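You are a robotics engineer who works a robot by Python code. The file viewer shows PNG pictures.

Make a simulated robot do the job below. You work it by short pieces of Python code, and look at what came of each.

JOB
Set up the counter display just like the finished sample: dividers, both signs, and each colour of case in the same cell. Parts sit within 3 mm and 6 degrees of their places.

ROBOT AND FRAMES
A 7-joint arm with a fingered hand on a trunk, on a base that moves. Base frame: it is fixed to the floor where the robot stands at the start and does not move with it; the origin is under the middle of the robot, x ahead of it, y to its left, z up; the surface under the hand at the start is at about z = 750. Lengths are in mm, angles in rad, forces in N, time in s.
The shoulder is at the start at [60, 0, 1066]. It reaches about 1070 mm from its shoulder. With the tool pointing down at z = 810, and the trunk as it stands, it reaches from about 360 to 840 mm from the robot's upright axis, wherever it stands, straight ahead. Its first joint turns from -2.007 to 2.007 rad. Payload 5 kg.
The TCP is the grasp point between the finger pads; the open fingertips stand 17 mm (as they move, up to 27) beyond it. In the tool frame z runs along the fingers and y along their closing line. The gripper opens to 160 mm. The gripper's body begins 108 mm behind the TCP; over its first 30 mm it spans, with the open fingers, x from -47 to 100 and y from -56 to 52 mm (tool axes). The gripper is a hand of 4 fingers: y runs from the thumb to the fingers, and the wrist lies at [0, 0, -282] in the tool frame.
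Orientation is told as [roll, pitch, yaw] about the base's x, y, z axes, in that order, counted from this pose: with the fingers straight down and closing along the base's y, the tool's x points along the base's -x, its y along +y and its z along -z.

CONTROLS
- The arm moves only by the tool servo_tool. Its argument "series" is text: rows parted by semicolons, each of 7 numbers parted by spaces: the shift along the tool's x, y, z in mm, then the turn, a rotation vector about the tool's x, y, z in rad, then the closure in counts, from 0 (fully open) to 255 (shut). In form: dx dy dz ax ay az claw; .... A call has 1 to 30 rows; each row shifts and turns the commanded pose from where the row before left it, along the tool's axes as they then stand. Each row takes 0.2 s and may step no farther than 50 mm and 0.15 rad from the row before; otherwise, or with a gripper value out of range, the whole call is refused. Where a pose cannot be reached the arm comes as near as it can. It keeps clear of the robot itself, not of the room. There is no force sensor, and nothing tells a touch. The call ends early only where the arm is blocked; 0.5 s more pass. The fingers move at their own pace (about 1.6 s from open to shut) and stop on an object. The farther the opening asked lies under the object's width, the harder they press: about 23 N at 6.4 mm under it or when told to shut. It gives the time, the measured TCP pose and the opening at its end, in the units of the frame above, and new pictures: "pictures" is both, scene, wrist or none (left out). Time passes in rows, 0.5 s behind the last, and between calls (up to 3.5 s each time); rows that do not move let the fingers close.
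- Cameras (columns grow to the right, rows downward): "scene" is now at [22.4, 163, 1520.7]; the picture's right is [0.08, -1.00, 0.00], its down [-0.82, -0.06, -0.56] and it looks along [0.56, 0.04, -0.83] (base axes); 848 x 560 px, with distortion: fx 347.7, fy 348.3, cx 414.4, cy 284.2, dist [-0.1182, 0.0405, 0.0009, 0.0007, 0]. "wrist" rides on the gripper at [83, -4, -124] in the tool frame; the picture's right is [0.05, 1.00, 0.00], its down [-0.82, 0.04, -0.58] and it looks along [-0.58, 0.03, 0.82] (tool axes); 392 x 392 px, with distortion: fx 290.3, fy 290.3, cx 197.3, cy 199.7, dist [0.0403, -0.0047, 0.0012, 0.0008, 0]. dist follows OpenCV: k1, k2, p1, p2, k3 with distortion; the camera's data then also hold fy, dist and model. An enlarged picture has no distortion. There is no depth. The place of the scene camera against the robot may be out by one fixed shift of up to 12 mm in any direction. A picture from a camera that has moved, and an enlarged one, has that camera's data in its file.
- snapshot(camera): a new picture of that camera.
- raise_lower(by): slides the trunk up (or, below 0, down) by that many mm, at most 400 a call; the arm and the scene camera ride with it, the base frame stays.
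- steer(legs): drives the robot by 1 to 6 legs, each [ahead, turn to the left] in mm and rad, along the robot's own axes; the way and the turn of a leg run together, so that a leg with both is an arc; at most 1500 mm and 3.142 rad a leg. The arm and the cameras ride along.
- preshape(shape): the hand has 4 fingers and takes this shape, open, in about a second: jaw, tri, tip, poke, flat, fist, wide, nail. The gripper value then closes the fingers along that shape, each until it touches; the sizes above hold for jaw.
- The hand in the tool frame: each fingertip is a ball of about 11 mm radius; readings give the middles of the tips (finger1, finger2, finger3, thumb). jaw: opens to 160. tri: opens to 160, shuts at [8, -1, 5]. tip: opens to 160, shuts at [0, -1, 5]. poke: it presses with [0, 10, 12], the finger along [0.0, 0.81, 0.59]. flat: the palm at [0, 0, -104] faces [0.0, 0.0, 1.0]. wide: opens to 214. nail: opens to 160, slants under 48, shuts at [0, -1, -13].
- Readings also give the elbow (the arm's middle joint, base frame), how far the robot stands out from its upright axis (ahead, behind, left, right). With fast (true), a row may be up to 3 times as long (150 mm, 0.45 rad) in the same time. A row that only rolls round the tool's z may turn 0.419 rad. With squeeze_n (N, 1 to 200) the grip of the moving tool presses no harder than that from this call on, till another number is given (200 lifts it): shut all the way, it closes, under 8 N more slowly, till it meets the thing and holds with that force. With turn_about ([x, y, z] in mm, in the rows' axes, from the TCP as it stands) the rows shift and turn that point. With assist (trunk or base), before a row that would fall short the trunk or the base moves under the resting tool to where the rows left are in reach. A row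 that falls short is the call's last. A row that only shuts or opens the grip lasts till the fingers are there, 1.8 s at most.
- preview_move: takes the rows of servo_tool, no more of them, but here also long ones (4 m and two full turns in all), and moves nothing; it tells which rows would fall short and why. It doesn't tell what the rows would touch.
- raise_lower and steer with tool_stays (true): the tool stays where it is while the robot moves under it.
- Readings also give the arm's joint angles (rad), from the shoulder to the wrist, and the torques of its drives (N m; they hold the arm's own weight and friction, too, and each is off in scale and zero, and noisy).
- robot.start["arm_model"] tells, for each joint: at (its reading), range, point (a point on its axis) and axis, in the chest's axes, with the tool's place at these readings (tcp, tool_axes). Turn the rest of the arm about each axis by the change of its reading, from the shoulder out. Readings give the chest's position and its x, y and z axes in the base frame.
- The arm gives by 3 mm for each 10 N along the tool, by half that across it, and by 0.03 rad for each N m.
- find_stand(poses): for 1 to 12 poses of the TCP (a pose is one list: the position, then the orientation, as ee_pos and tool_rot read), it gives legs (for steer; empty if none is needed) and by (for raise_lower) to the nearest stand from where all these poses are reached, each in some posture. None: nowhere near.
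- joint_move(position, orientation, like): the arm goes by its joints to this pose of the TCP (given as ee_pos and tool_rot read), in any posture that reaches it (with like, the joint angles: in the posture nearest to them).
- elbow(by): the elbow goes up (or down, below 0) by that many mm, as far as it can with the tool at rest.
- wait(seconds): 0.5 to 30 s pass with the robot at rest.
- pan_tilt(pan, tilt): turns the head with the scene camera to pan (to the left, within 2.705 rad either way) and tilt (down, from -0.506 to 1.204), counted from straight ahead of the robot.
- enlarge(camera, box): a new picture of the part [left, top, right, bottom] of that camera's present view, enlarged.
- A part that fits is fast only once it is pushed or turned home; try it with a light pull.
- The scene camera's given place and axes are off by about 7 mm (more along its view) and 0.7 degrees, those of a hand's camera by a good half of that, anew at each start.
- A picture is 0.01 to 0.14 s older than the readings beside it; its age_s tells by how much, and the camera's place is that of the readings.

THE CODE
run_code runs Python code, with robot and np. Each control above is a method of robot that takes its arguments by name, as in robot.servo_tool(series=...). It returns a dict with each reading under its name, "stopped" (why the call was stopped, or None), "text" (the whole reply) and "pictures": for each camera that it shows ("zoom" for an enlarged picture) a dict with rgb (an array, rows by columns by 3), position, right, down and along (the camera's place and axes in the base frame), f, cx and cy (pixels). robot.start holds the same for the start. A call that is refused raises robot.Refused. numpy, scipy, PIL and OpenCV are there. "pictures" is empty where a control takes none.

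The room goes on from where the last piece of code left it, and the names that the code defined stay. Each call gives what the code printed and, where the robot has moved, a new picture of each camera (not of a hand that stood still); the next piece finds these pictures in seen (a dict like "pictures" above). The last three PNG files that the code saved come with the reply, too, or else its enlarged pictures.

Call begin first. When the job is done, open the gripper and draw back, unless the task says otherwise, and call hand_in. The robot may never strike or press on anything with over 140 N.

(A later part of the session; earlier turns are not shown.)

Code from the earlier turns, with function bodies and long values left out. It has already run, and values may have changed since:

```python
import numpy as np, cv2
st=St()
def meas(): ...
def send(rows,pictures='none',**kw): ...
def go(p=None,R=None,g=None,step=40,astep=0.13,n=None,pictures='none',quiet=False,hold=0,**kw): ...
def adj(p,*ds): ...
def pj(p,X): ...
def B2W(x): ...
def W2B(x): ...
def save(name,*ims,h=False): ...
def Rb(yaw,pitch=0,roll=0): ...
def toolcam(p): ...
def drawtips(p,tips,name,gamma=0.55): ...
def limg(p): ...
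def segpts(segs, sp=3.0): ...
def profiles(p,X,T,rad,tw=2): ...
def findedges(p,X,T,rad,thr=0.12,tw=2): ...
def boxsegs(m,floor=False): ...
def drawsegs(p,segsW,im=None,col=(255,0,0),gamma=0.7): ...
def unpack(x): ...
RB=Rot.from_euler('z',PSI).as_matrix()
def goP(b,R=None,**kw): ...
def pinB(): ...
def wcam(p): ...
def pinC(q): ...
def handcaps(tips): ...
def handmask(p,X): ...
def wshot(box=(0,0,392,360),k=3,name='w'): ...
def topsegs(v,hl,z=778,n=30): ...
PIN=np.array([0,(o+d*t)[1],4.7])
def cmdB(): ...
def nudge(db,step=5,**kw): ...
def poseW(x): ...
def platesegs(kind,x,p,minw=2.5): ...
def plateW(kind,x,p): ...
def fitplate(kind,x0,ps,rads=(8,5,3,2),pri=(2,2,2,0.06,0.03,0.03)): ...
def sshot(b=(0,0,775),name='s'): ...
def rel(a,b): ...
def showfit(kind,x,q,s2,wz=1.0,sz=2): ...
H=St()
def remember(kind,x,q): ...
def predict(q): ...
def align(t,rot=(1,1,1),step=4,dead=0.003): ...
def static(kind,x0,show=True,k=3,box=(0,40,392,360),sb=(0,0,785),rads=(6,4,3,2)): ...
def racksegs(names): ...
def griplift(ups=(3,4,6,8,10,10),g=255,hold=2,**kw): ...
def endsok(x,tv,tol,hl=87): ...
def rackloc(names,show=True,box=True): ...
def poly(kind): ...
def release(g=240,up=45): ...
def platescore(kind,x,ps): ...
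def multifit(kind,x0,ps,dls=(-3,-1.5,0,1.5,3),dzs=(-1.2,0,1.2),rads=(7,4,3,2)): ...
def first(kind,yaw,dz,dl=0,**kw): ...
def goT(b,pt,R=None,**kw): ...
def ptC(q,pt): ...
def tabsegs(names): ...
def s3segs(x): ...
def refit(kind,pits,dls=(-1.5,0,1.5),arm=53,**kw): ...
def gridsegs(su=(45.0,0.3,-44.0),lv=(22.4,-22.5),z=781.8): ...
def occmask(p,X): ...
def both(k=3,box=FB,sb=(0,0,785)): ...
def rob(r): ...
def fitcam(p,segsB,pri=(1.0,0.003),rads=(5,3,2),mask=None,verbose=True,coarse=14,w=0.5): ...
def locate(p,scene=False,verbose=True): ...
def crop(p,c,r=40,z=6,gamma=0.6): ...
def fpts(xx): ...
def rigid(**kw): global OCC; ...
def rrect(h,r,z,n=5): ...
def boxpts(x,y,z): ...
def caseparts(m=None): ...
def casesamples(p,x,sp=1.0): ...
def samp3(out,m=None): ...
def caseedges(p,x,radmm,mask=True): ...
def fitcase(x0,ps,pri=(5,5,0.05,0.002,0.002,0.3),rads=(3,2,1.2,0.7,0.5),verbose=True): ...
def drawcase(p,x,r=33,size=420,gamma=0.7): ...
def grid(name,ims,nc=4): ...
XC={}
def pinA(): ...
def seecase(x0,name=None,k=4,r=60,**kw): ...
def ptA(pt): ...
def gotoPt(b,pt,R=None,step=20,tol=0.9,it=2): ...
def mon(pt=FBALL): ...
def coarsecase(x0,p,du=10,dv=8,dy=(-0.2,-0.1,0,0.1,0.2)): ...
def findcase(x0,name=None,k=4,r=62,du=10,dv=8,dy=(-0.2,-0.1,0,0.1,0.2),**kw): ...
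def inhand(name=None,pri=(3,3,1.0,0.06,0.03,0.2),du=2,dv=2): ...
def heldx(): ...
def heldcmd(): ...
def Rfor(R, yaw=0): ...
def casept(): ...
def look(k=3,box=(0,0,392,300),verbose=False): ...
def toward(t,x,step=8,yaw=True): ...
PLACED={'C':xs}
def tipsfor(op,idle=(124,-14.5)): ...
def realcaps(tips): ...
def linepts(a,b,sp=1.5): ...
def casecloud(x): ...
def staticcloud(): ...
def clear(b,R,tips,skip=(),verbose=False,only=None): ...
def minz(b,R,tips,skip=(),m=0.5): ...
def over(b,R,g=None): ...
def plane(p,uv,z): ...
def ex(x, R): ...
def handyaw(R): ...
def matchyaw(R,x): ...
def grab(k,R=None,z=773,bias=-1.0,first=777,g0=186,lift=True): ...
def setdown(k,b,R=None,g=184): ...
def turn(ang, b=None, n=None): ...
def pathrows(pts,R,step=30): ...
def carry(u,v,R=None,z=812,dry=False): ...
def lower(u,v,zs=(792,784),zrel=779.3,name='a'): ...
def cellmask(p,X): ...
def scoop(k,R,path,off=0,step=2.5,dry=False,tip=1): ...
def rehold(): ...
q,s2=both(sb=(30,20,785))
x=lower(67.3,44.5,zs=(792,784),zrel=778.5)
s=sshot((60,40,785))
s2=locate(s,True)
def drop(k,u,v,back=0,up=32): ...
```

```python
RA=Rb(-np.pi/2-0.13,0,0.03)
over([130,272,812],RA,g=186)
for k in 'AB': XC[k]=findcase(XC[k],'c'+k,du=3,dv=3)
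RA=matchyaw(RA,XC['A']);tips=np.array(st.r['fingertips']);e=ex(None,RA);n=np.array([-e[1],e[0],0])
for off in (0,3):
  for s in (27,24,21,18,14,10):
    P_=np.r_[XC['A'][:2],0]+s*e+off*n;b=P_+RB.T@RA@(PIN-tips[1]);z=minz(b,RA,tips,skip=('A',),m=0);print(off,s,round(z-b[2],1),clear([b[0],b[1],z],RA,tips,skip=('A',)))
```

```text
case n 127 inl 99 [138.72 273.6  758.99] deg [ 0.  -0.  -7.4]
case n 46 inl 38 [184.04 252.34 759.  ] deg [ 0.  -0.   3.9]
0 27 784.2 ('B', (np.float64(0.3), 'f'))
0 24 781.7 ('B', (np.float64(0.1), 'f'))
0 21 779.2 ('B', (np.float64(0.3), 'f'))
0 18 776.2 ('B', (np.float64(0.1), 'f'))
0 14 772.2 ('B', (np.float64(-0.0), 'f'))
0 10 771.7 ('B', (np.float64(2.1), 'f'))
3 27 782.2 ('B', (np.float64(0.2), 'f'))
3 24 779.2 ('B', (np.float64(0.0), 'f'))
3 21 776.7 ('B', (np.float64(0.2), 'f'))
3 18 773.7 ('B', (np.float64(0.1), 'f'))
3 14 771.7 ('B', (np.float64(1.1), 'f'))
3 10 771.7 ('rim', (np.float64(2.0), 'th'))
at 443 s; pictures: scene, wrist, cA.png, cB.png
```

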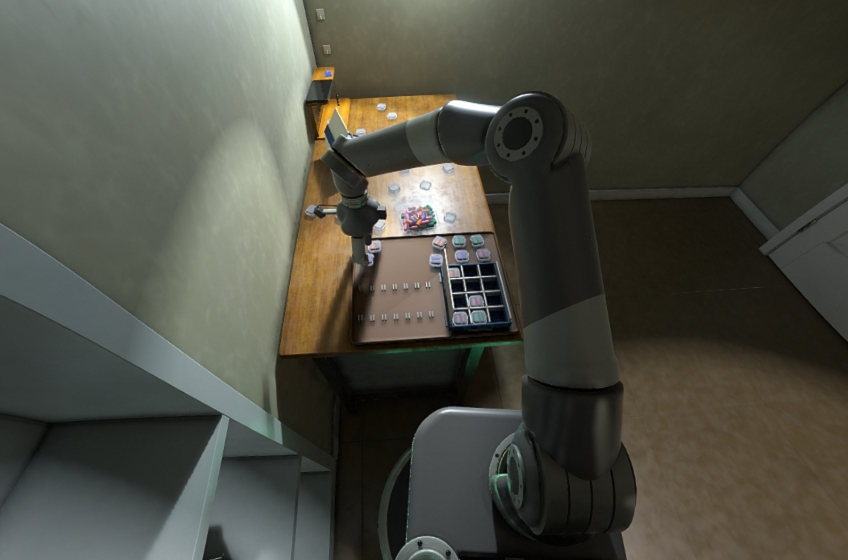

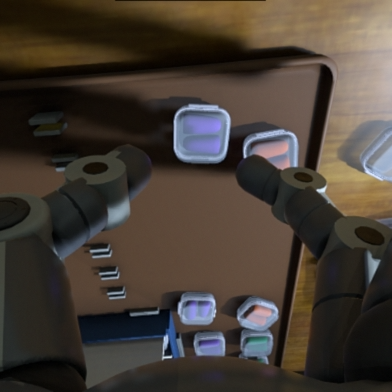

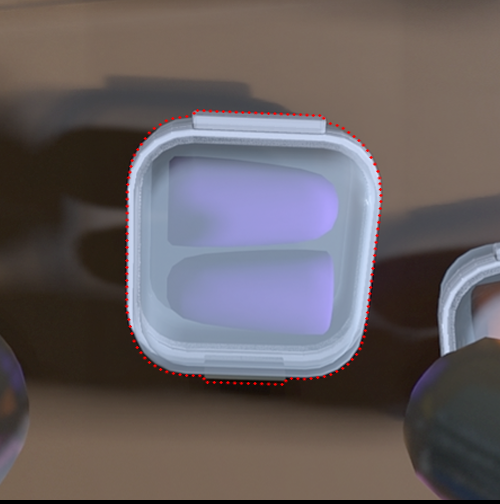

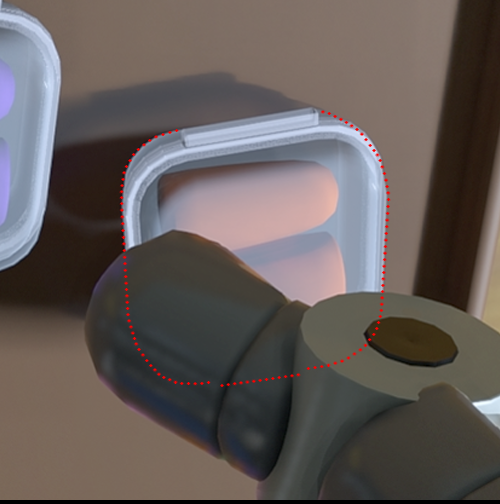

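```python
RA=Rb(-np.pi/2,0,0.025)
scoop('A',RA,[(26,781.5),(22,778.5),(18,776.2),(6,775.5)])
grab('A',bias=0,z=773.3)
```

```text
[164.7 273.6 781.5] {'B': (np.float64(0.6), 'f')}
[160.7 273.6 778.5] {'B': (np.float64(0.9), 'f')}
[156.7 273.6 776.2] {'B': (np.float64(1.7), 'f')}
[144.7 273.6 775.5] {'B': (np.float64(7.8), 'fk')}
at [163.8 272.1 789.6] aerr [ 1.8  1.7 -1. ]
at [164.7 272.6 782. ] aerr [ 2.8  1.6 -2.2]
cmd [157.9 271.  781.2] act [160.4 271.9 778.5] [1.22, -25.94, 8.9, -6.59] [0.3, 33.7, 7.0] 43.5
cmd [153.9 271.  778.9] act [157.2 272.3 776. ] [1.86, -26.09, 9.19, -6.8] [0.3, 33.7, 7.0] 43.5
cmd [141.9 271.  778.2] act [144.1 271.1 776.5] [1.49, -24.81, 9.18, -7.13] [0.3, 33.7, 7.0] 43.5
case n 113 inl 98 [118.21 275.34 758.99] deg [ 0.  -0.  -9.6]
clear {'rim': (np.float64(5.4), 'th'), 'B': (np.float64(1.0), 'f')}
case [118.2 278.1] -9.6 inl 99 d [ 1.4  0.5 -4.5] [-25.45, 8.93, -7.32]
case [118.  275.3] -10.0 inl 96 d [ 0.4 -1.1  0.1] [-24.7, 8.9, -6.39]
open 31.2 [[30.5, 118.6, -8.3], [0.3, 26.0, 5.7], [-29.5, 119.0, -10.3], [0.2, -28.8, 4.1]]
case n 79 inl 57 [116.32 275.35 758.98] deg [ 0.  -0.  -9.8]
pinch rel [ 0.6  1.5 15.5]
 t 453.1 pos [577.2 347.2 806. ] rpy [0.027, 0.001, -1.615] open 31.3 err [ 2.95  1.21 -1.33] aerr [ 1. -2. -6.]
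[[29.9, 116.7, -8.0], [0.3, 26.0, 5.7], [-30.3, 118.1, -8.0], [0.2, -28.8, 4.1]]
case n 67 inl 62 [117.25 272.89 785.75] deg [  0.1  -0.3 -10. ]
pred [117.1 272.9 785.5] [ 0.1 -0.3 -9.8]
slip [0.2 0.  0.2] -0.2
at 453 s; pictures: scene, wrist, c0.png, c1.png
```

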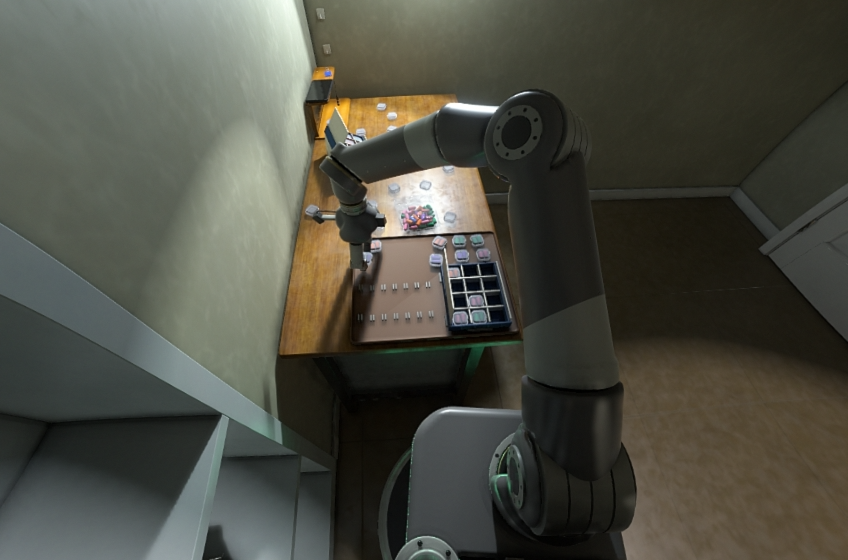

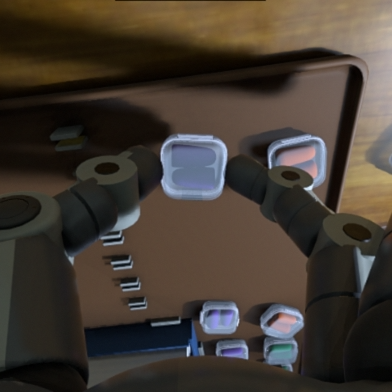

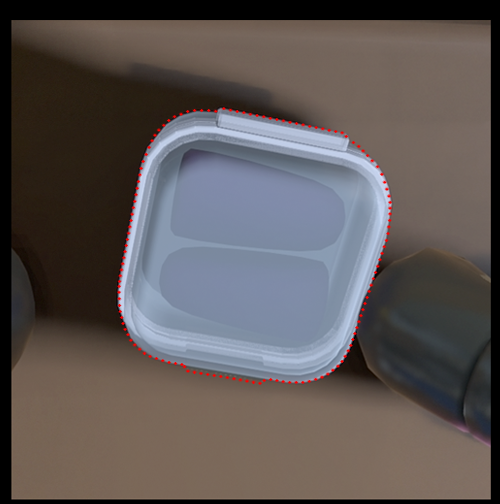

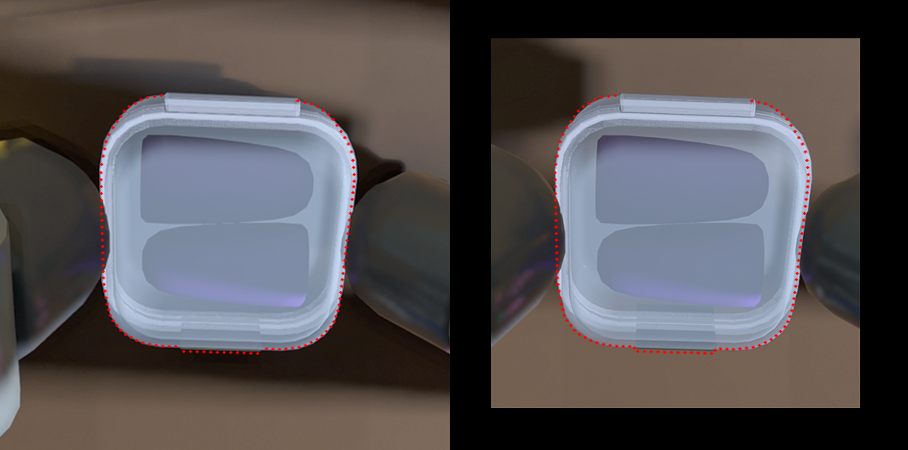

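```python
setdown('A',(112,190),Rfor(st.R))
grab('A',Rb(-np.pi/2,0.21,0.005),bias=0,z=773.8,first=778)
p1=rehold()
send([list(st.R.T@np.array([0,0,30.]))+[0,0,0,230],list(st.R.T@np.array([0,0,-30.]))+[0,0,0,230]]+[[0]*6+[230]]*2)
p2=rehold();print(st.r['fingertips'])
clear(np.array([22.4,44.6,793.5]),Rfor(st.R),st.r['fingertips'],verbose=True)
```

```text
down [108.9 187.  761. ] [-23.52, 8.73, -6.95]
case n 120 inl 105 [110.43 188.37 758.99] deg [ 0.   0.  -0.8]
clear {'rim': (np.float64(4.9), 'i3'), 'bag': (np.float64(8.9), 'i3')}
case [110.8 188. ] -0.6 inl 128 d [ 1.8  0.4 -2.4] [-22.81, 10.91, -6.02]
case [110.9 187.3] -0.6 inl 115 d [ 0.2  0.5 -0.7] [-22.49, 10.54, -6.27]
open 31.1 [[29.3, 117.4, -9.4], [0.3, 26.3, 6.6], [-30.4, 118.9, -10.0], [0.3, -28.7, 3.6]]
case n 109 inl 99 [110.35 186.94 758.97] deg [ 0.1 -0.  -0.7]
pinch rel [ 0.4 -0.1 15.7]
 t 464.0 pos [579.8 259.2 807.3] rpy [0.008, 0.211, -1.463] open 31.1 err [ 0.23  2.67 -2.33] aerr [ 1. -3. -9.]
[[29.3, 117.4, -9.4], [0.3, 26.3, 6.6], [-29.6, 118.2, -9.9], [0.3, -28.7, 3.6]]
case n 107 inl 90 [110.15 188.45 786.79] deg [ 0.4 -0.  -0.7]
pred [110.1 188.5 787.1] [ 0.1  0.1 -0.7]
slip [ 0.  -0.1 -0.3] 0.1
case n 107 inl 93 [110.14 188.46 786.91] deg [ 0.2  0.  -0.7]
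pred [110.1 188.5 787.1] [ 0.1  0.1 -0.7]
change [ 0.02 -0.06 -0.19] 0.0
case n 107 inl 89 [110.05 189.75 790.35] deg [ 0.1  0.1 -0.7]
pred [110.  189.8 790.5] [ 0.1  0.1 -0.7]
change [ 0.02 -0.04 -0.14] 0.0
[[29.3, 117.4, -9.4], [0.3, 26.3, 6.6], [-29.6, 118.2, -9.9], [0.3, -28.7, 3.6]]
{'box': (np.float64(-0.2), 'f'), 'header': (np.float64(6.2), 'i1b')}
at 465 s; pictures: scene, wrist, c1.png
```

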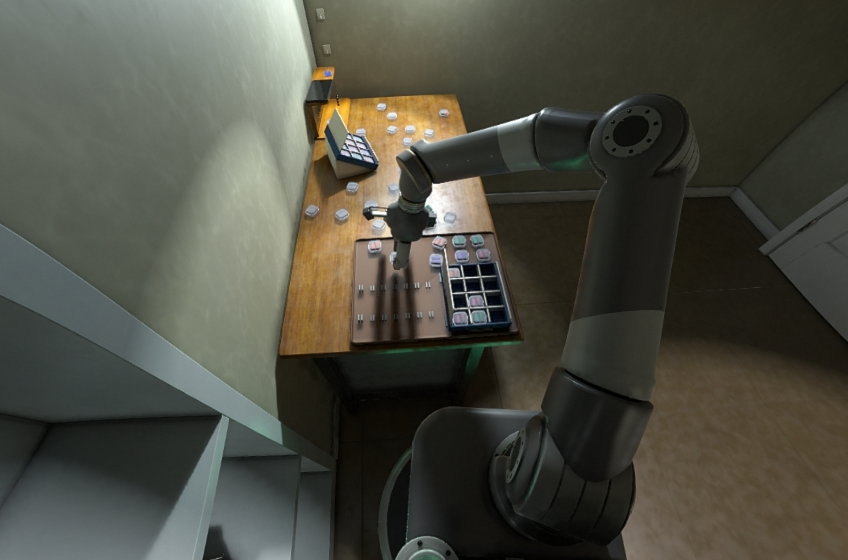

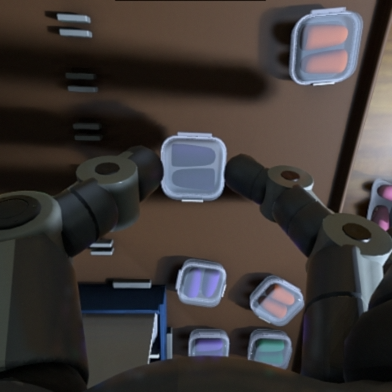

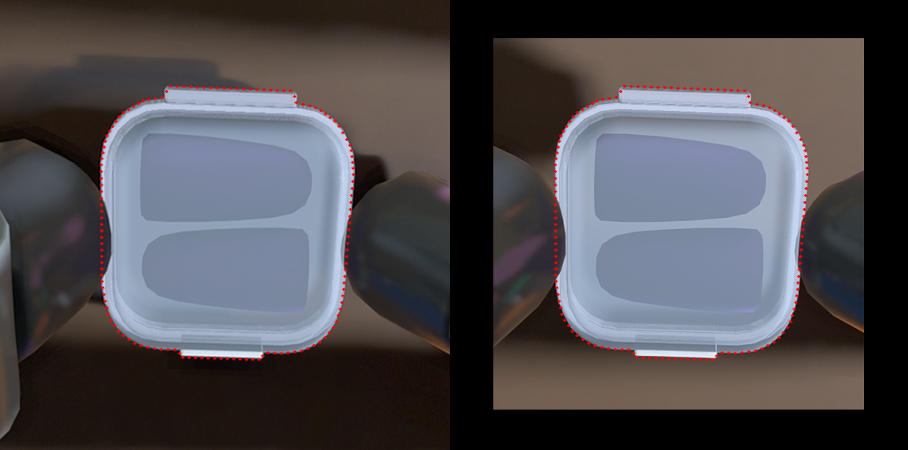

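```python
carry(22.4,30,z=800)
x=look()
toward([22.4,38,788],x,5);x=look()
def drawhand(p,im=None):
    im=(255*(p['rgb']/255.)**0.6).astype(np.uint8).copy();pp,R=meas()
    for nm,a,c,r in realcaps(st.r['fingertips']):
        if nm in('palm','cam'): continue
        for X in (a,c):
            Xw=pp+R@X;uv=pj(p,Xw)[0];cv2.circle(im,tuple(uv.astype(int)),int(r*p['f']/np.linalg.norm(Xw-p['position'])),(0,255,0) if nm[0]=='i' else (255,0,0),1)
    return im
s=sshot((70,45,840));save('b',drawhand(s))
```

```text
every row is in reach
fingertips at the last pose, as now bent (base frame): [[629.0, 133.0, 813.0], [540.0, 9
[0.798, 0.764, 1.07, 2.087, -0.911, 0.857, 0.325] [5.236, -3.491]
held [ 20.8  32.9 800.8] [ 0.2 -0.1 -0.2] raw [ 21.8  32.5 800.5] J [-17.11, 8.82, -5.53]
held [ 23.1  36.6 789.5] [ 0.3 -0.2 -0.2] raw [ 24.5  35.4 789.8] J [-17.37, 9.11, -5.64]
at 469 s; pictures: scene, wrist, s.png, b.png
```

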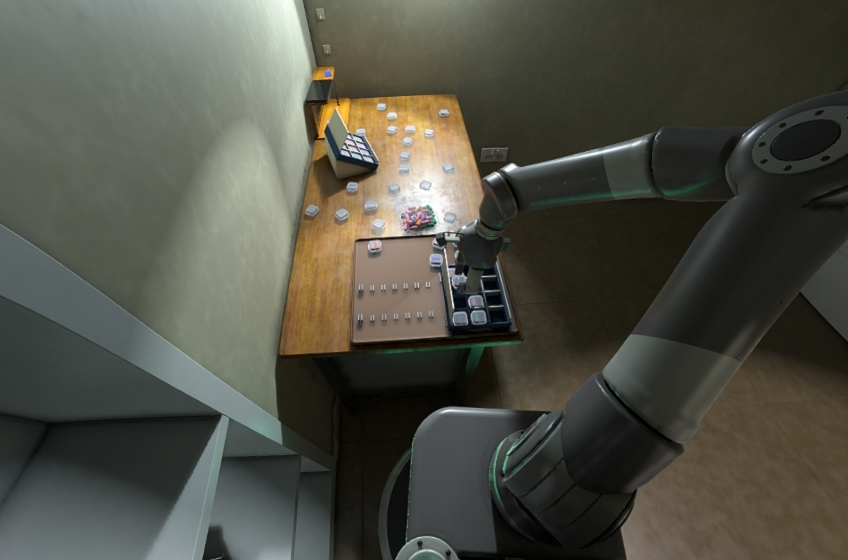

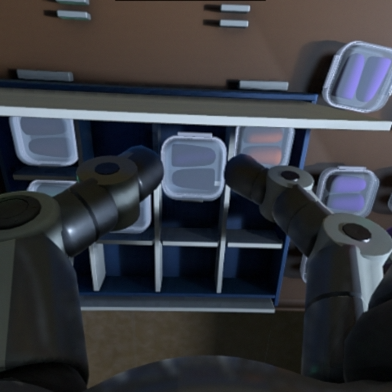

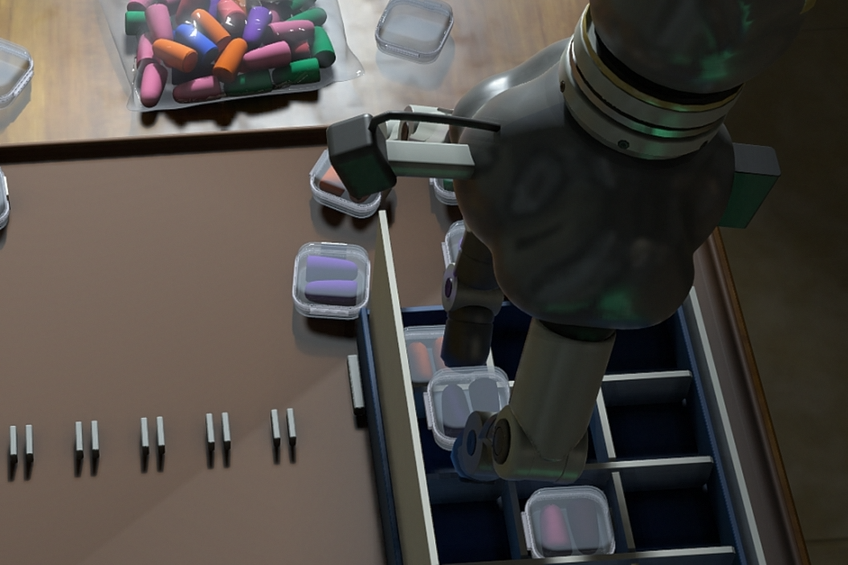

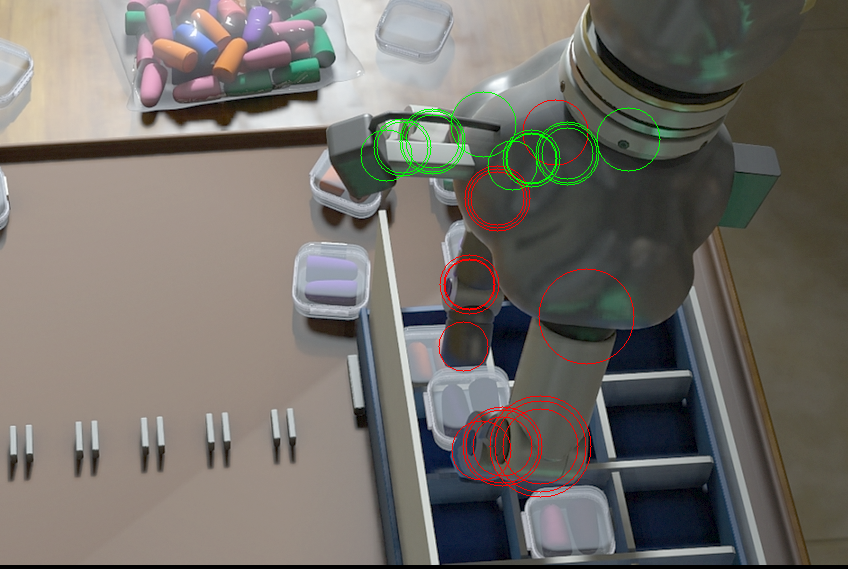

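```python
x=lower(22.5,44.5,zs=(786,783),zrel=778.8)
s=sshot((60,40,815));save('b',drawhand(s))
```

```text
held [ 23.1  36.7 789.5] [ 0.3 -0.2 -0.2] raw [ 24.5  35.4 789.8] J [-17.37, 9.11, -5.64]
held [ 22.   44.5 784.9] [ 0.2 -0.1 -0.2] raw [ 23.9  43.9 784.9] J [-17.59, 8.88, -5.22]
held [ 22.8  44.5 783.4] [ 0.4 -0.1 -0.2] raw [ 24.3  43.5 782.5] J [-17.23, 9.06, -5.49]
held [ 22.2  44.8 780.2] [ 0.2 -0.2 -0.2] raw [ 24.2  44.2 780.2] J [-16.42, 8.28, -4.9]
case n 27 inl 27 [ 22.13  45.12 780.25] deg [ 0.2 -0.2 -0.4]
at 471 s; pictures: scene, wrist, a.png, s.png, b.png
```

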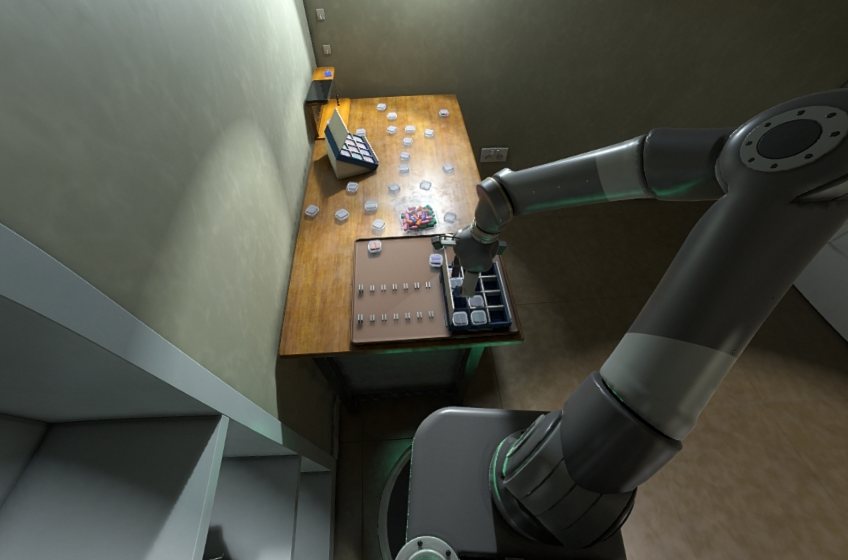

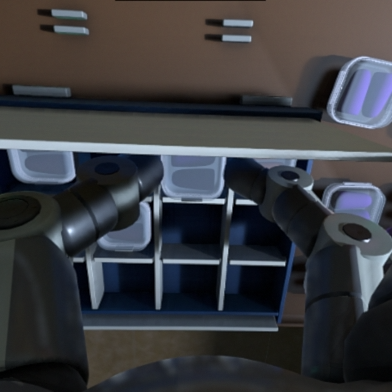

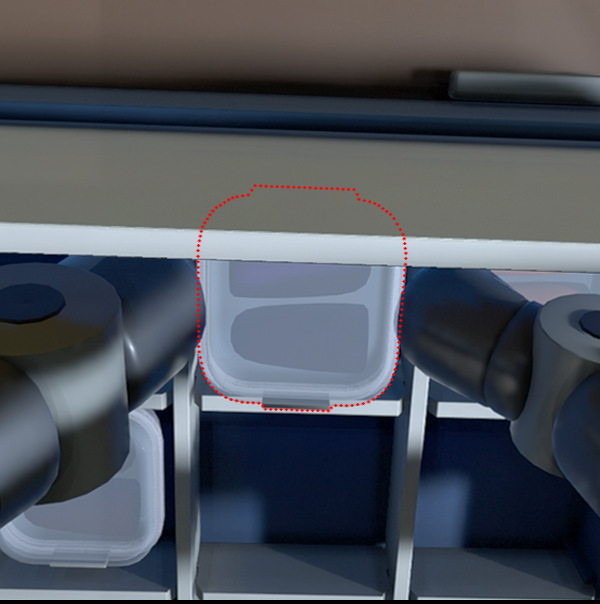

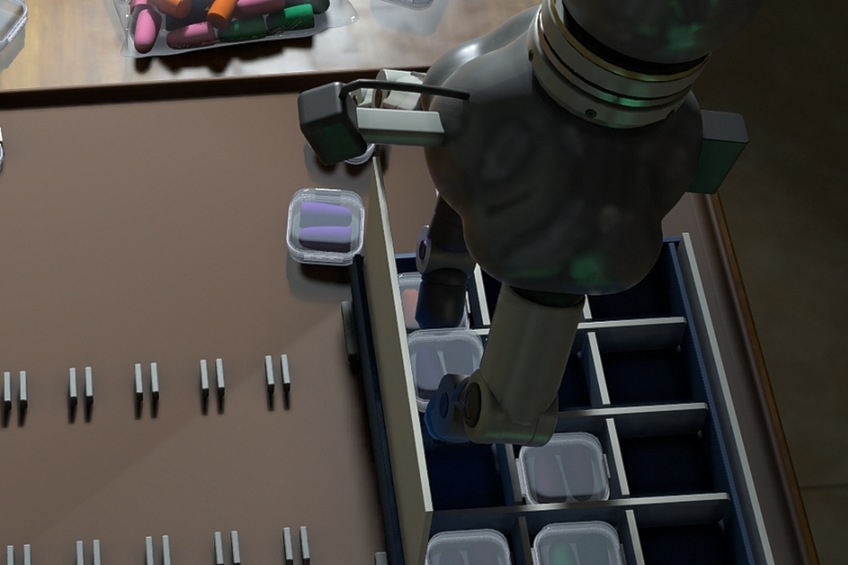

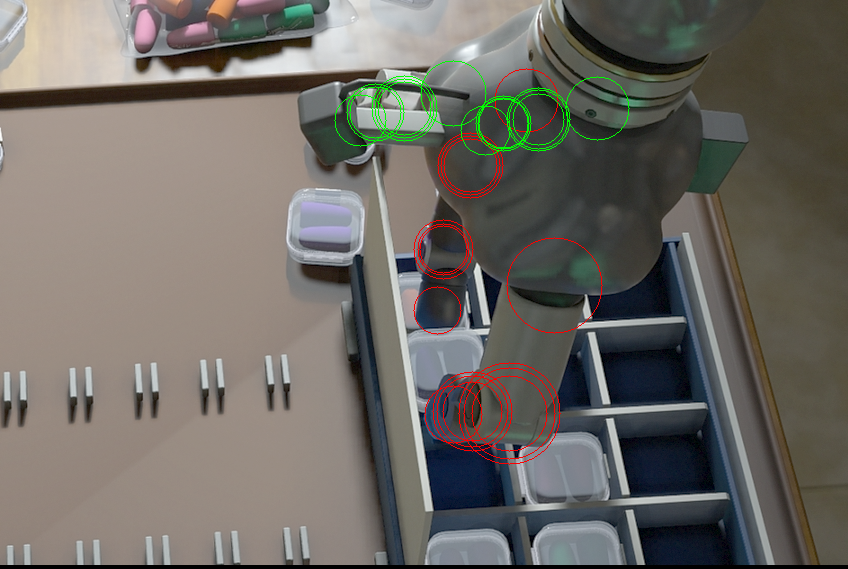

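```python
drop('A',22.5,44.8,back=-25,up=40)
RBb=Rb(-np.pi/2+0.07,-0.05,0.025)
H.aerr=np.array([1.5,2.,-2])
over([176,252,815],RBb,g=186)
XC['B']=findcase(XC['B'],'cB',du=3,dv=3)
RBb=matchyaw(RBb,XC['B'])
scoop('B',RBb,[(28.5,779.5),(23,778),(17,776.5),(6,775.5)],dry=True)
```

```text
open 44.3
fitcam n 408 / 420 inl 282 med 0.67 d [-1.49 -1.71 -0.82] [-2.16  2.06  0.07]
fitcam n 453 / 511 inl 343 med 0.63 d [-0.01  0.32 -0.79] [-0.32  0.17 -0.45]
case n 148 inl 144 [ 21.37  45.1  762.8 ] deg [-0.  -0.  -0.6]
case n 134 inl 111 [183.43 252.41 759.  ] deg [ 0.  -0.   5.4]
[211.8 255.1 779.5] {'rim': (np.float64(1.8), 'f')}
[206.3 254.6 778. ] {'rim': (np.float64(3.8), 'f')}
[200.4 254.  776.5] {'rim': (np.float64(6.7), 'f')}
[189.4 253.  775.5] {}
at 479 s; pictures: scene, wrist, s.png, a.png, cB.png
```

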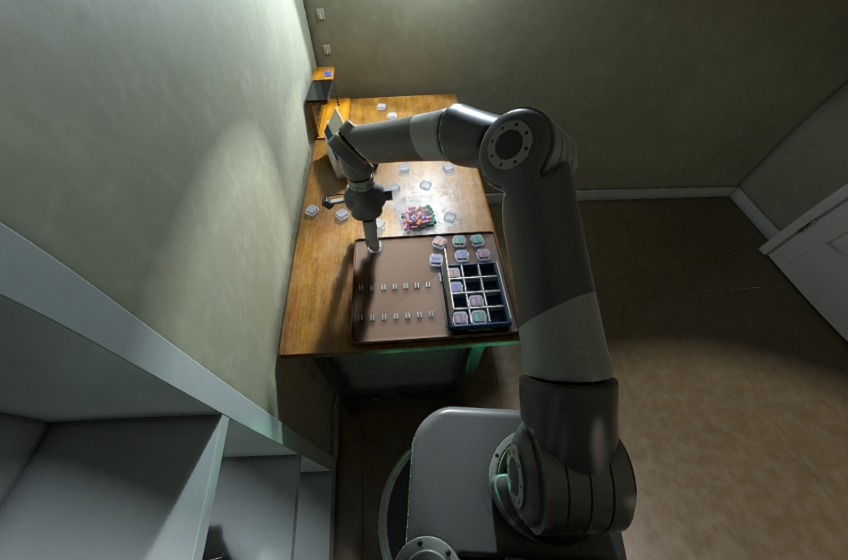

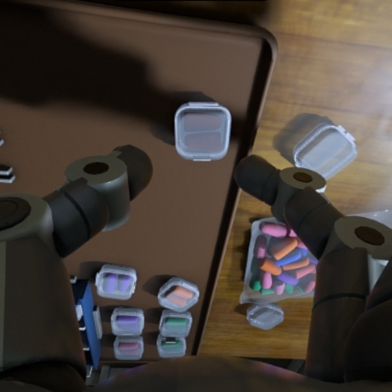

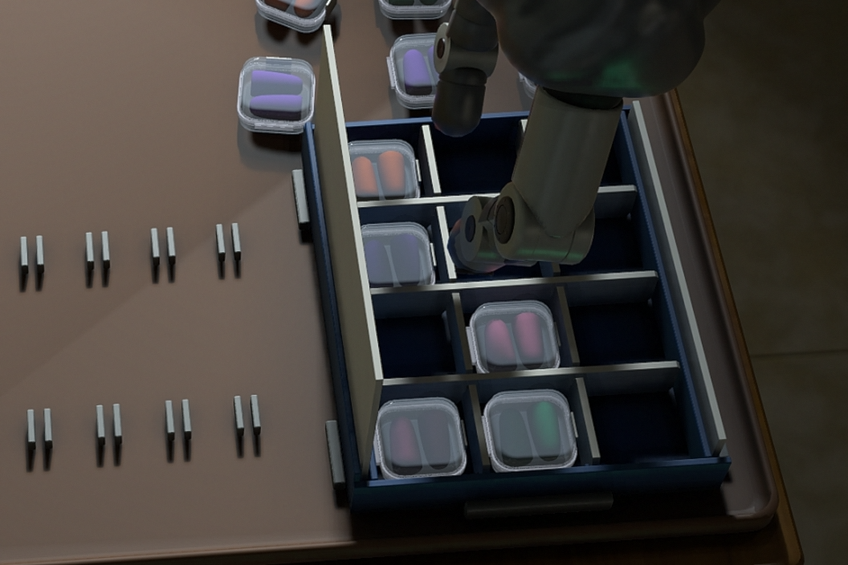

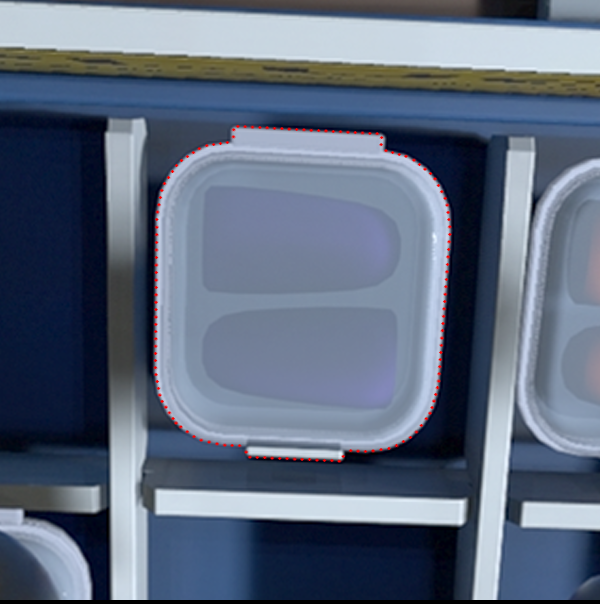

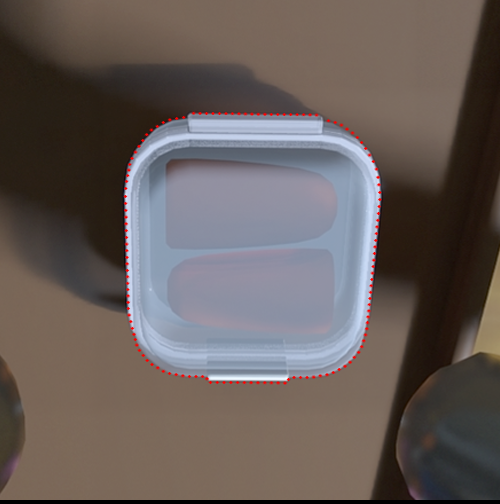

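```python
scoop('B',RBb,[(28.5,779.8),(23,778),(17,776.5),(8,775.5)])
grab('B',bias=0,z=773.3)
p1=rehold()
clear(np.array([-67.3,-45,793.5]),Rfor(st.R),st.r['fingertips'],verbose=True)
```

```text
[211.8 255.1 779.8] {'rim': (np.float64(2.1), 'f')}
[206.3 254.6 778. ] {'rim': (np.float64(3.8), 'f')}
[200.4 254.  776.5] {'rim': (np.float64(6.7), 'f')}
[191.4 253.2 775.5] {}
at [211.2 254.5 789.5] aerr [ 2.4  0.8 -0.9]
at [211.6 254.7 779.3] aerr [ 2.1  0.4 -1.4]
cmd [204.  253.8 778.9] act [206.3 254.6 776.9] [0.99, -27.91, 9.0, -7.13] [-0.1, 32.1, 5.8] 43.4
cmd [198.  253.2 777.4] act [201.2 255.9 775.6] [1.06, -26.97, 9.35, -6.54] [-0.1, 32.1, 5.8] 43.4
cmd [189.  252.3 776.4] act [191.7 253.2 774.7] [1.22, -26.95, 9.69, -6.84] [-0.1, 32.1, 5.8] 43.4
case n 99 inl 75 [164.13 249.58 759.01] deg [ 0.  -0.   4.9]
clear {'rim': (np.float64(6.9), 'f'), 'e1': (np.float64(8.3), 'i3')}
case [163.5 251.7] 4.8 inl 88 d [ 1.5  0.  -3.4] [-27.25, 9.6, -6.87]
case [163.9 249.8] 4.8 inl 95 d [ 0.4  0.2 -0.1] [-26.85, 9.14, -6.63]
open 32.2 [[30.3, 117.7, -9.8], [0.1, 25.7, 6.2], [-30.4, 121.0, -10.9], [-0.6, -30.2, 4.5]]
case n 90 inl 68 [163.17 249.75 758.99] deg [ 0.1 -0.   5.2]
pinch rel [ 0.3  0.2 14.7]
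 t 489.0 pos [624.8 327.6 805.1] rpy [0.027, -0.047, -1.365] open 32.0 err [ 1.04  0.44 -2.62] aerr [ 3. -1. -8.]
[[30.3, 117.7, -9.8], [0.1, 25.7, 6.2], [-29.7, 114.6, -7.2], [0.6, -29.1, 3.9]]
case n 103 inl 85 [162.9  249.11 785.82] deg [0.4 0.  4.8]
pred [162.7 249.2 786.1] [ 0.2 -0.1  5.2]
slip [ 0.2 -0.1 -0.3] -0.4
case n 83 inl 66 [162.92 249.18 785.93] deg [ 0.2 -0.1  4.8]
pred [162.7 249.2 786.1] [ 0.2 -0.1  5.2]
change [ 0.26 -0.05 -0.14] -0.4
{'box': (np.float64(0.2), 'th'), 'sign': (np.float64(5.9), 'i3')}
at 489 s; pictures: scene, wrist, c0.png, c1.png
```

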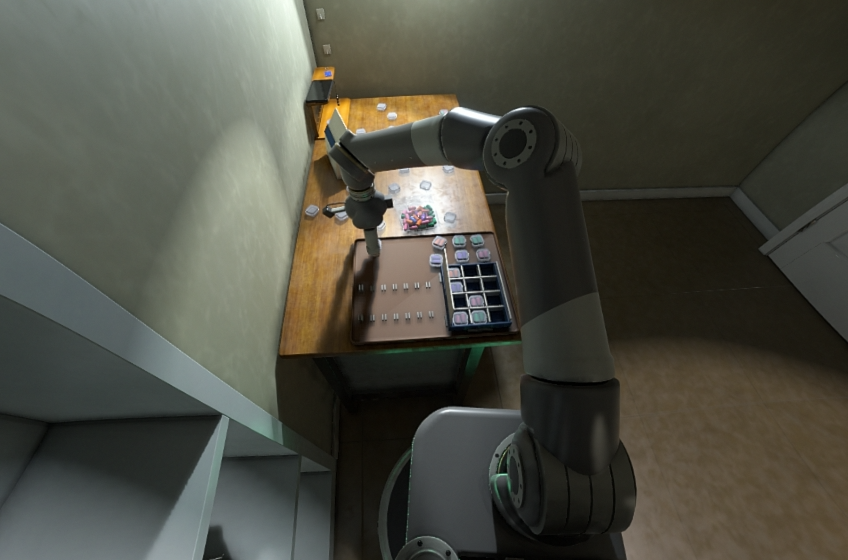

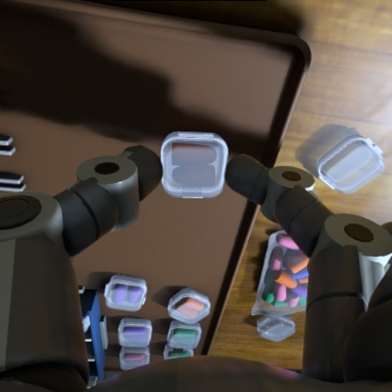

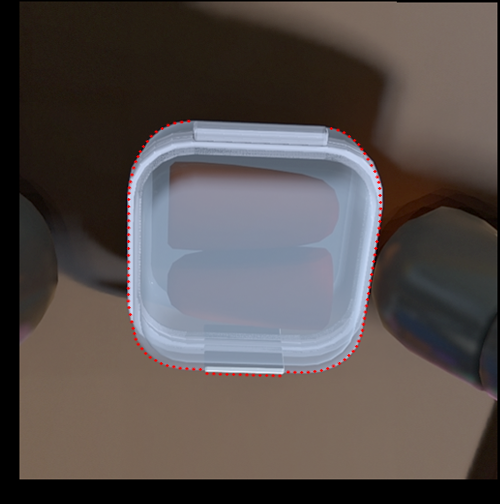

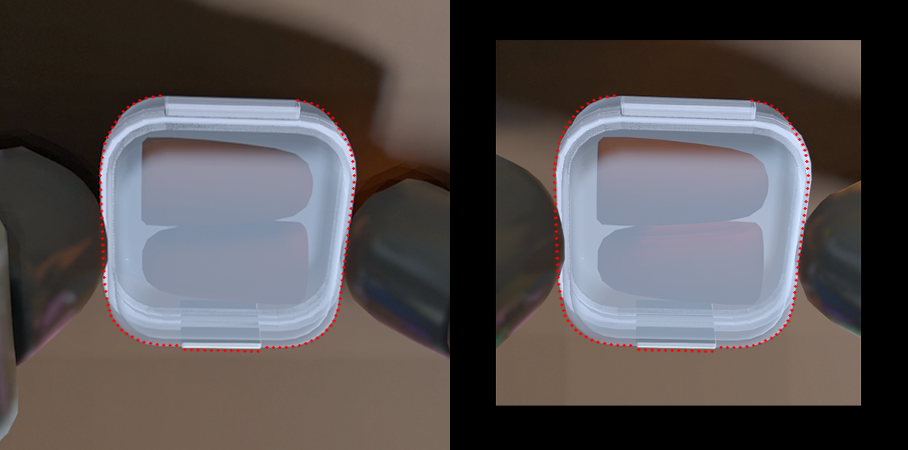

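```python
carry(-67.3,-45,z=803)
print(st.r['fingertips']);c=clear(np.array([-67.3,-45,793.5]),st.R,st.r['fingertips'],verbose=True,only=('sign',))
assert c[1][0]>4
x=lower(-67.3,-45.2,zs=(791,784),zrel=779.8);print(st.r['fingertips'])
```

```text
every row is in reach
fingertips at the last pose, as now bent (base frame): [[547.0, 53.0, 806.0], [460.0, 11
[0.864, 0.473, 1.016, 2.363, -0.99, 0.754, 0.454] [5.061, -3.491]
[[30.3, 117.7, -9.8], [0.1, 25.7, 6.2], [-29.7, 114.6, -7.2], [0.6, -29.1, 3.9]]
{'sign': (np.float64(5.9), 'i3')}
held [-68.7 -42.7 803.2] [-0.   0.4 -0.5] raw [-67.  -42.9 802.8] J [-11.98, 4.57, -5.56]
held [-67.9 -44.7 789.3] [ 0.   0.3 -0.4] raw [-67.  -47.2 789.7] J [-13.07, 5.17, -4.97]
held [-66.5 -46.2 784.5] [ 0.   0.3 -0.4] raw [-65.3 -47.  783.3] J [-13.21, 4.93, -5.47]
held [-68.4 -44.2 779.5] [-0.   0.2 -0.4] raw [-65.8 -45.5 779.2] J [-12.92, 5.16, -4.18]
case n 84 inl 64 [-68.38 -44.39 779.5 ] deg [ 0.2  0.2 -0.2]
[[30.3, 117.7, -9.8], [0.1, 25.7, 6.2], [-29.7, 114.6, -7.2], [0.6, -29.1, 3.9]]
at 497 s; pictures: scene, wrist, a.png
```

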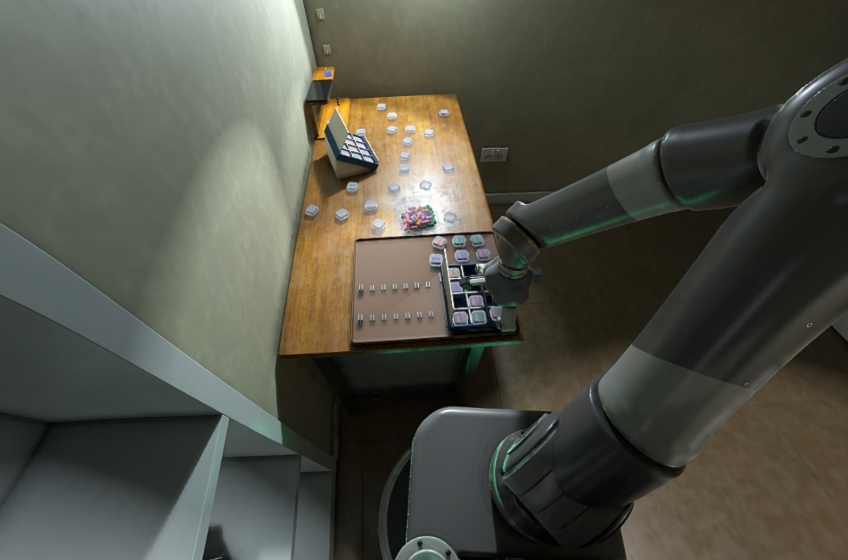

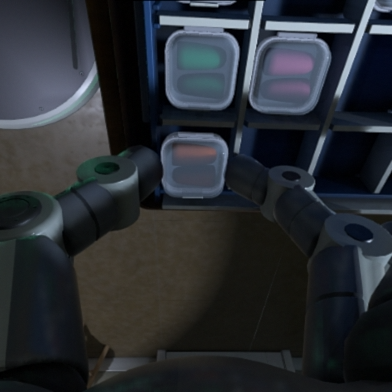

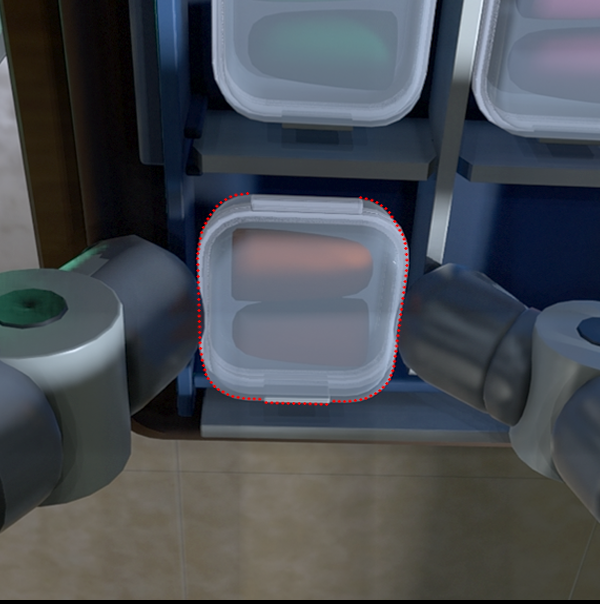

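```python
nudge([0.9,-0.7,0]);x=look()
assert abs(x[0]+67.3)<1.6 and abs(x[1]+45.2)<1.4
drop('B',-67.3,-45)
```

```text
held [-66.7 -45.6 779.7] [-0.   0.2 -0.4] raw [-66.3 -46.8 779.2] J [-13.11, 4.8, -5.72]
open 43.0
fitcam n 225 / 497 inl 187 med 0.52 d [-0.86 -1.32 -0.74] [-2.25 -2.71 -2.72]
fitcam n 432 / 511 inl 322 med 0.56 d [-0.19  0.39  0.13] [-0.29 -0.01 -0.27]
case n 106 inl 102 [-66.86 -45.36 762.8 ] deg [ 0.  -0.  -0.9]
at 500 s; pictures: scene, wrist, s.png, a.png
```

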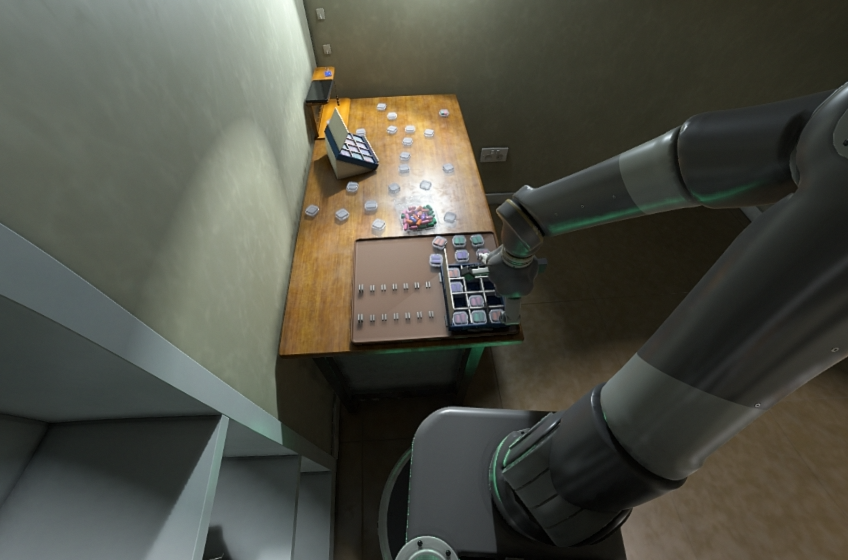

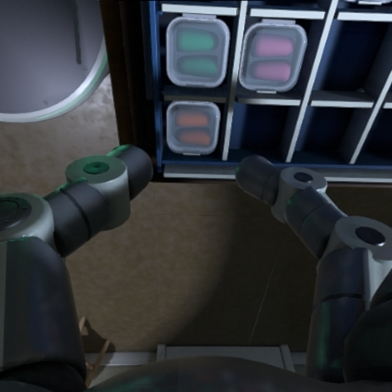

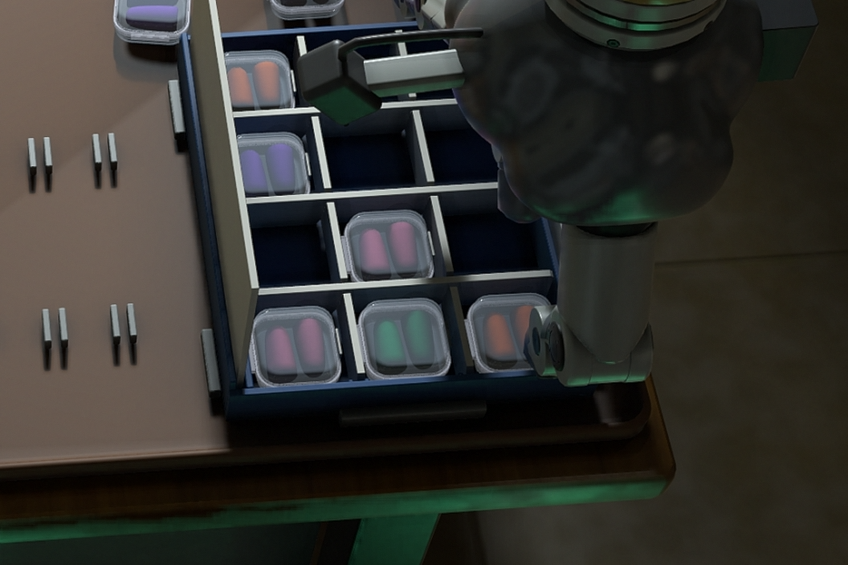

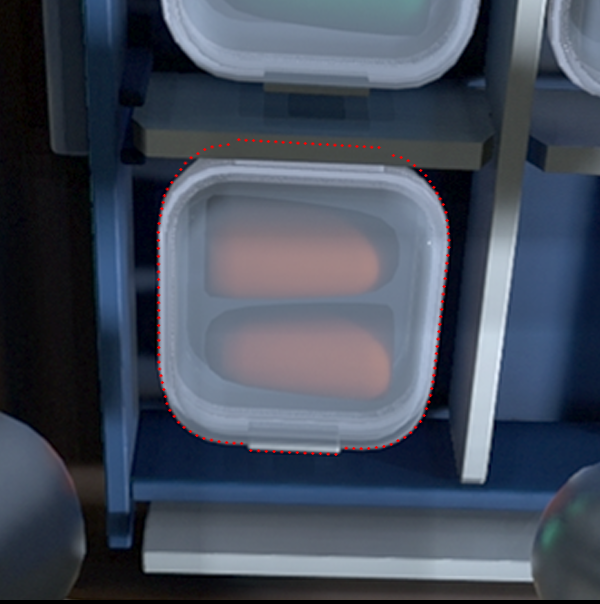

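```python
RG=Rb(-np.pi/2+np.radians(80.5),0,0.025)
for z in (773.3,790,812,850):
    print(z,end=' ');clear([120,85,z],RG,tipsfor(43),skip=('G',),verbose=True)
for pt in (0.05,0.1):
    clear([120,85,773.3],Rb(-np.pi/2+np.radians(80.5),pt,0.025),tipsfor(43),skip=('G',),verbose=True)
```

```text
773.3 {'box': (np.float64(7.9), 'thk'), 'I': (np.float64(6.2), 'thk')}
790 {}
812 {}
850 {}
{'box': (np.float64(8.8), 'thk'), 'I': (np.float64(5.9), 'thk')}
{'box': (np.float64(9.6), 'thk'), 'I': (np.float64(5.6), 'thk')}
at 500 s; pictures: none, as the robot has not moved
```

```python
over([121,85,815],RG,g=186)
for k in 'GH': XC[k]=findcase(XC[k],'cG' if k=='G' else None,du=3,dv=3)
s=sshot((100,75,820));save('b',drawhand(s))
print(st.r['joint angles'])
```

```text
case n 106 inl 83 [121.34  86.04 758.98] deg [ 0.  -0.  80.6]
case n 47 inl 44 [183.25  68.98 758.99] deg [  0.   -0.  -31.8]
[0.452, 0.958, 1.045, 1.724, -1.265, 1.216, -0.939]
at 505 s; pictures: scene, wrist, cG.png, s.png, b.png
```

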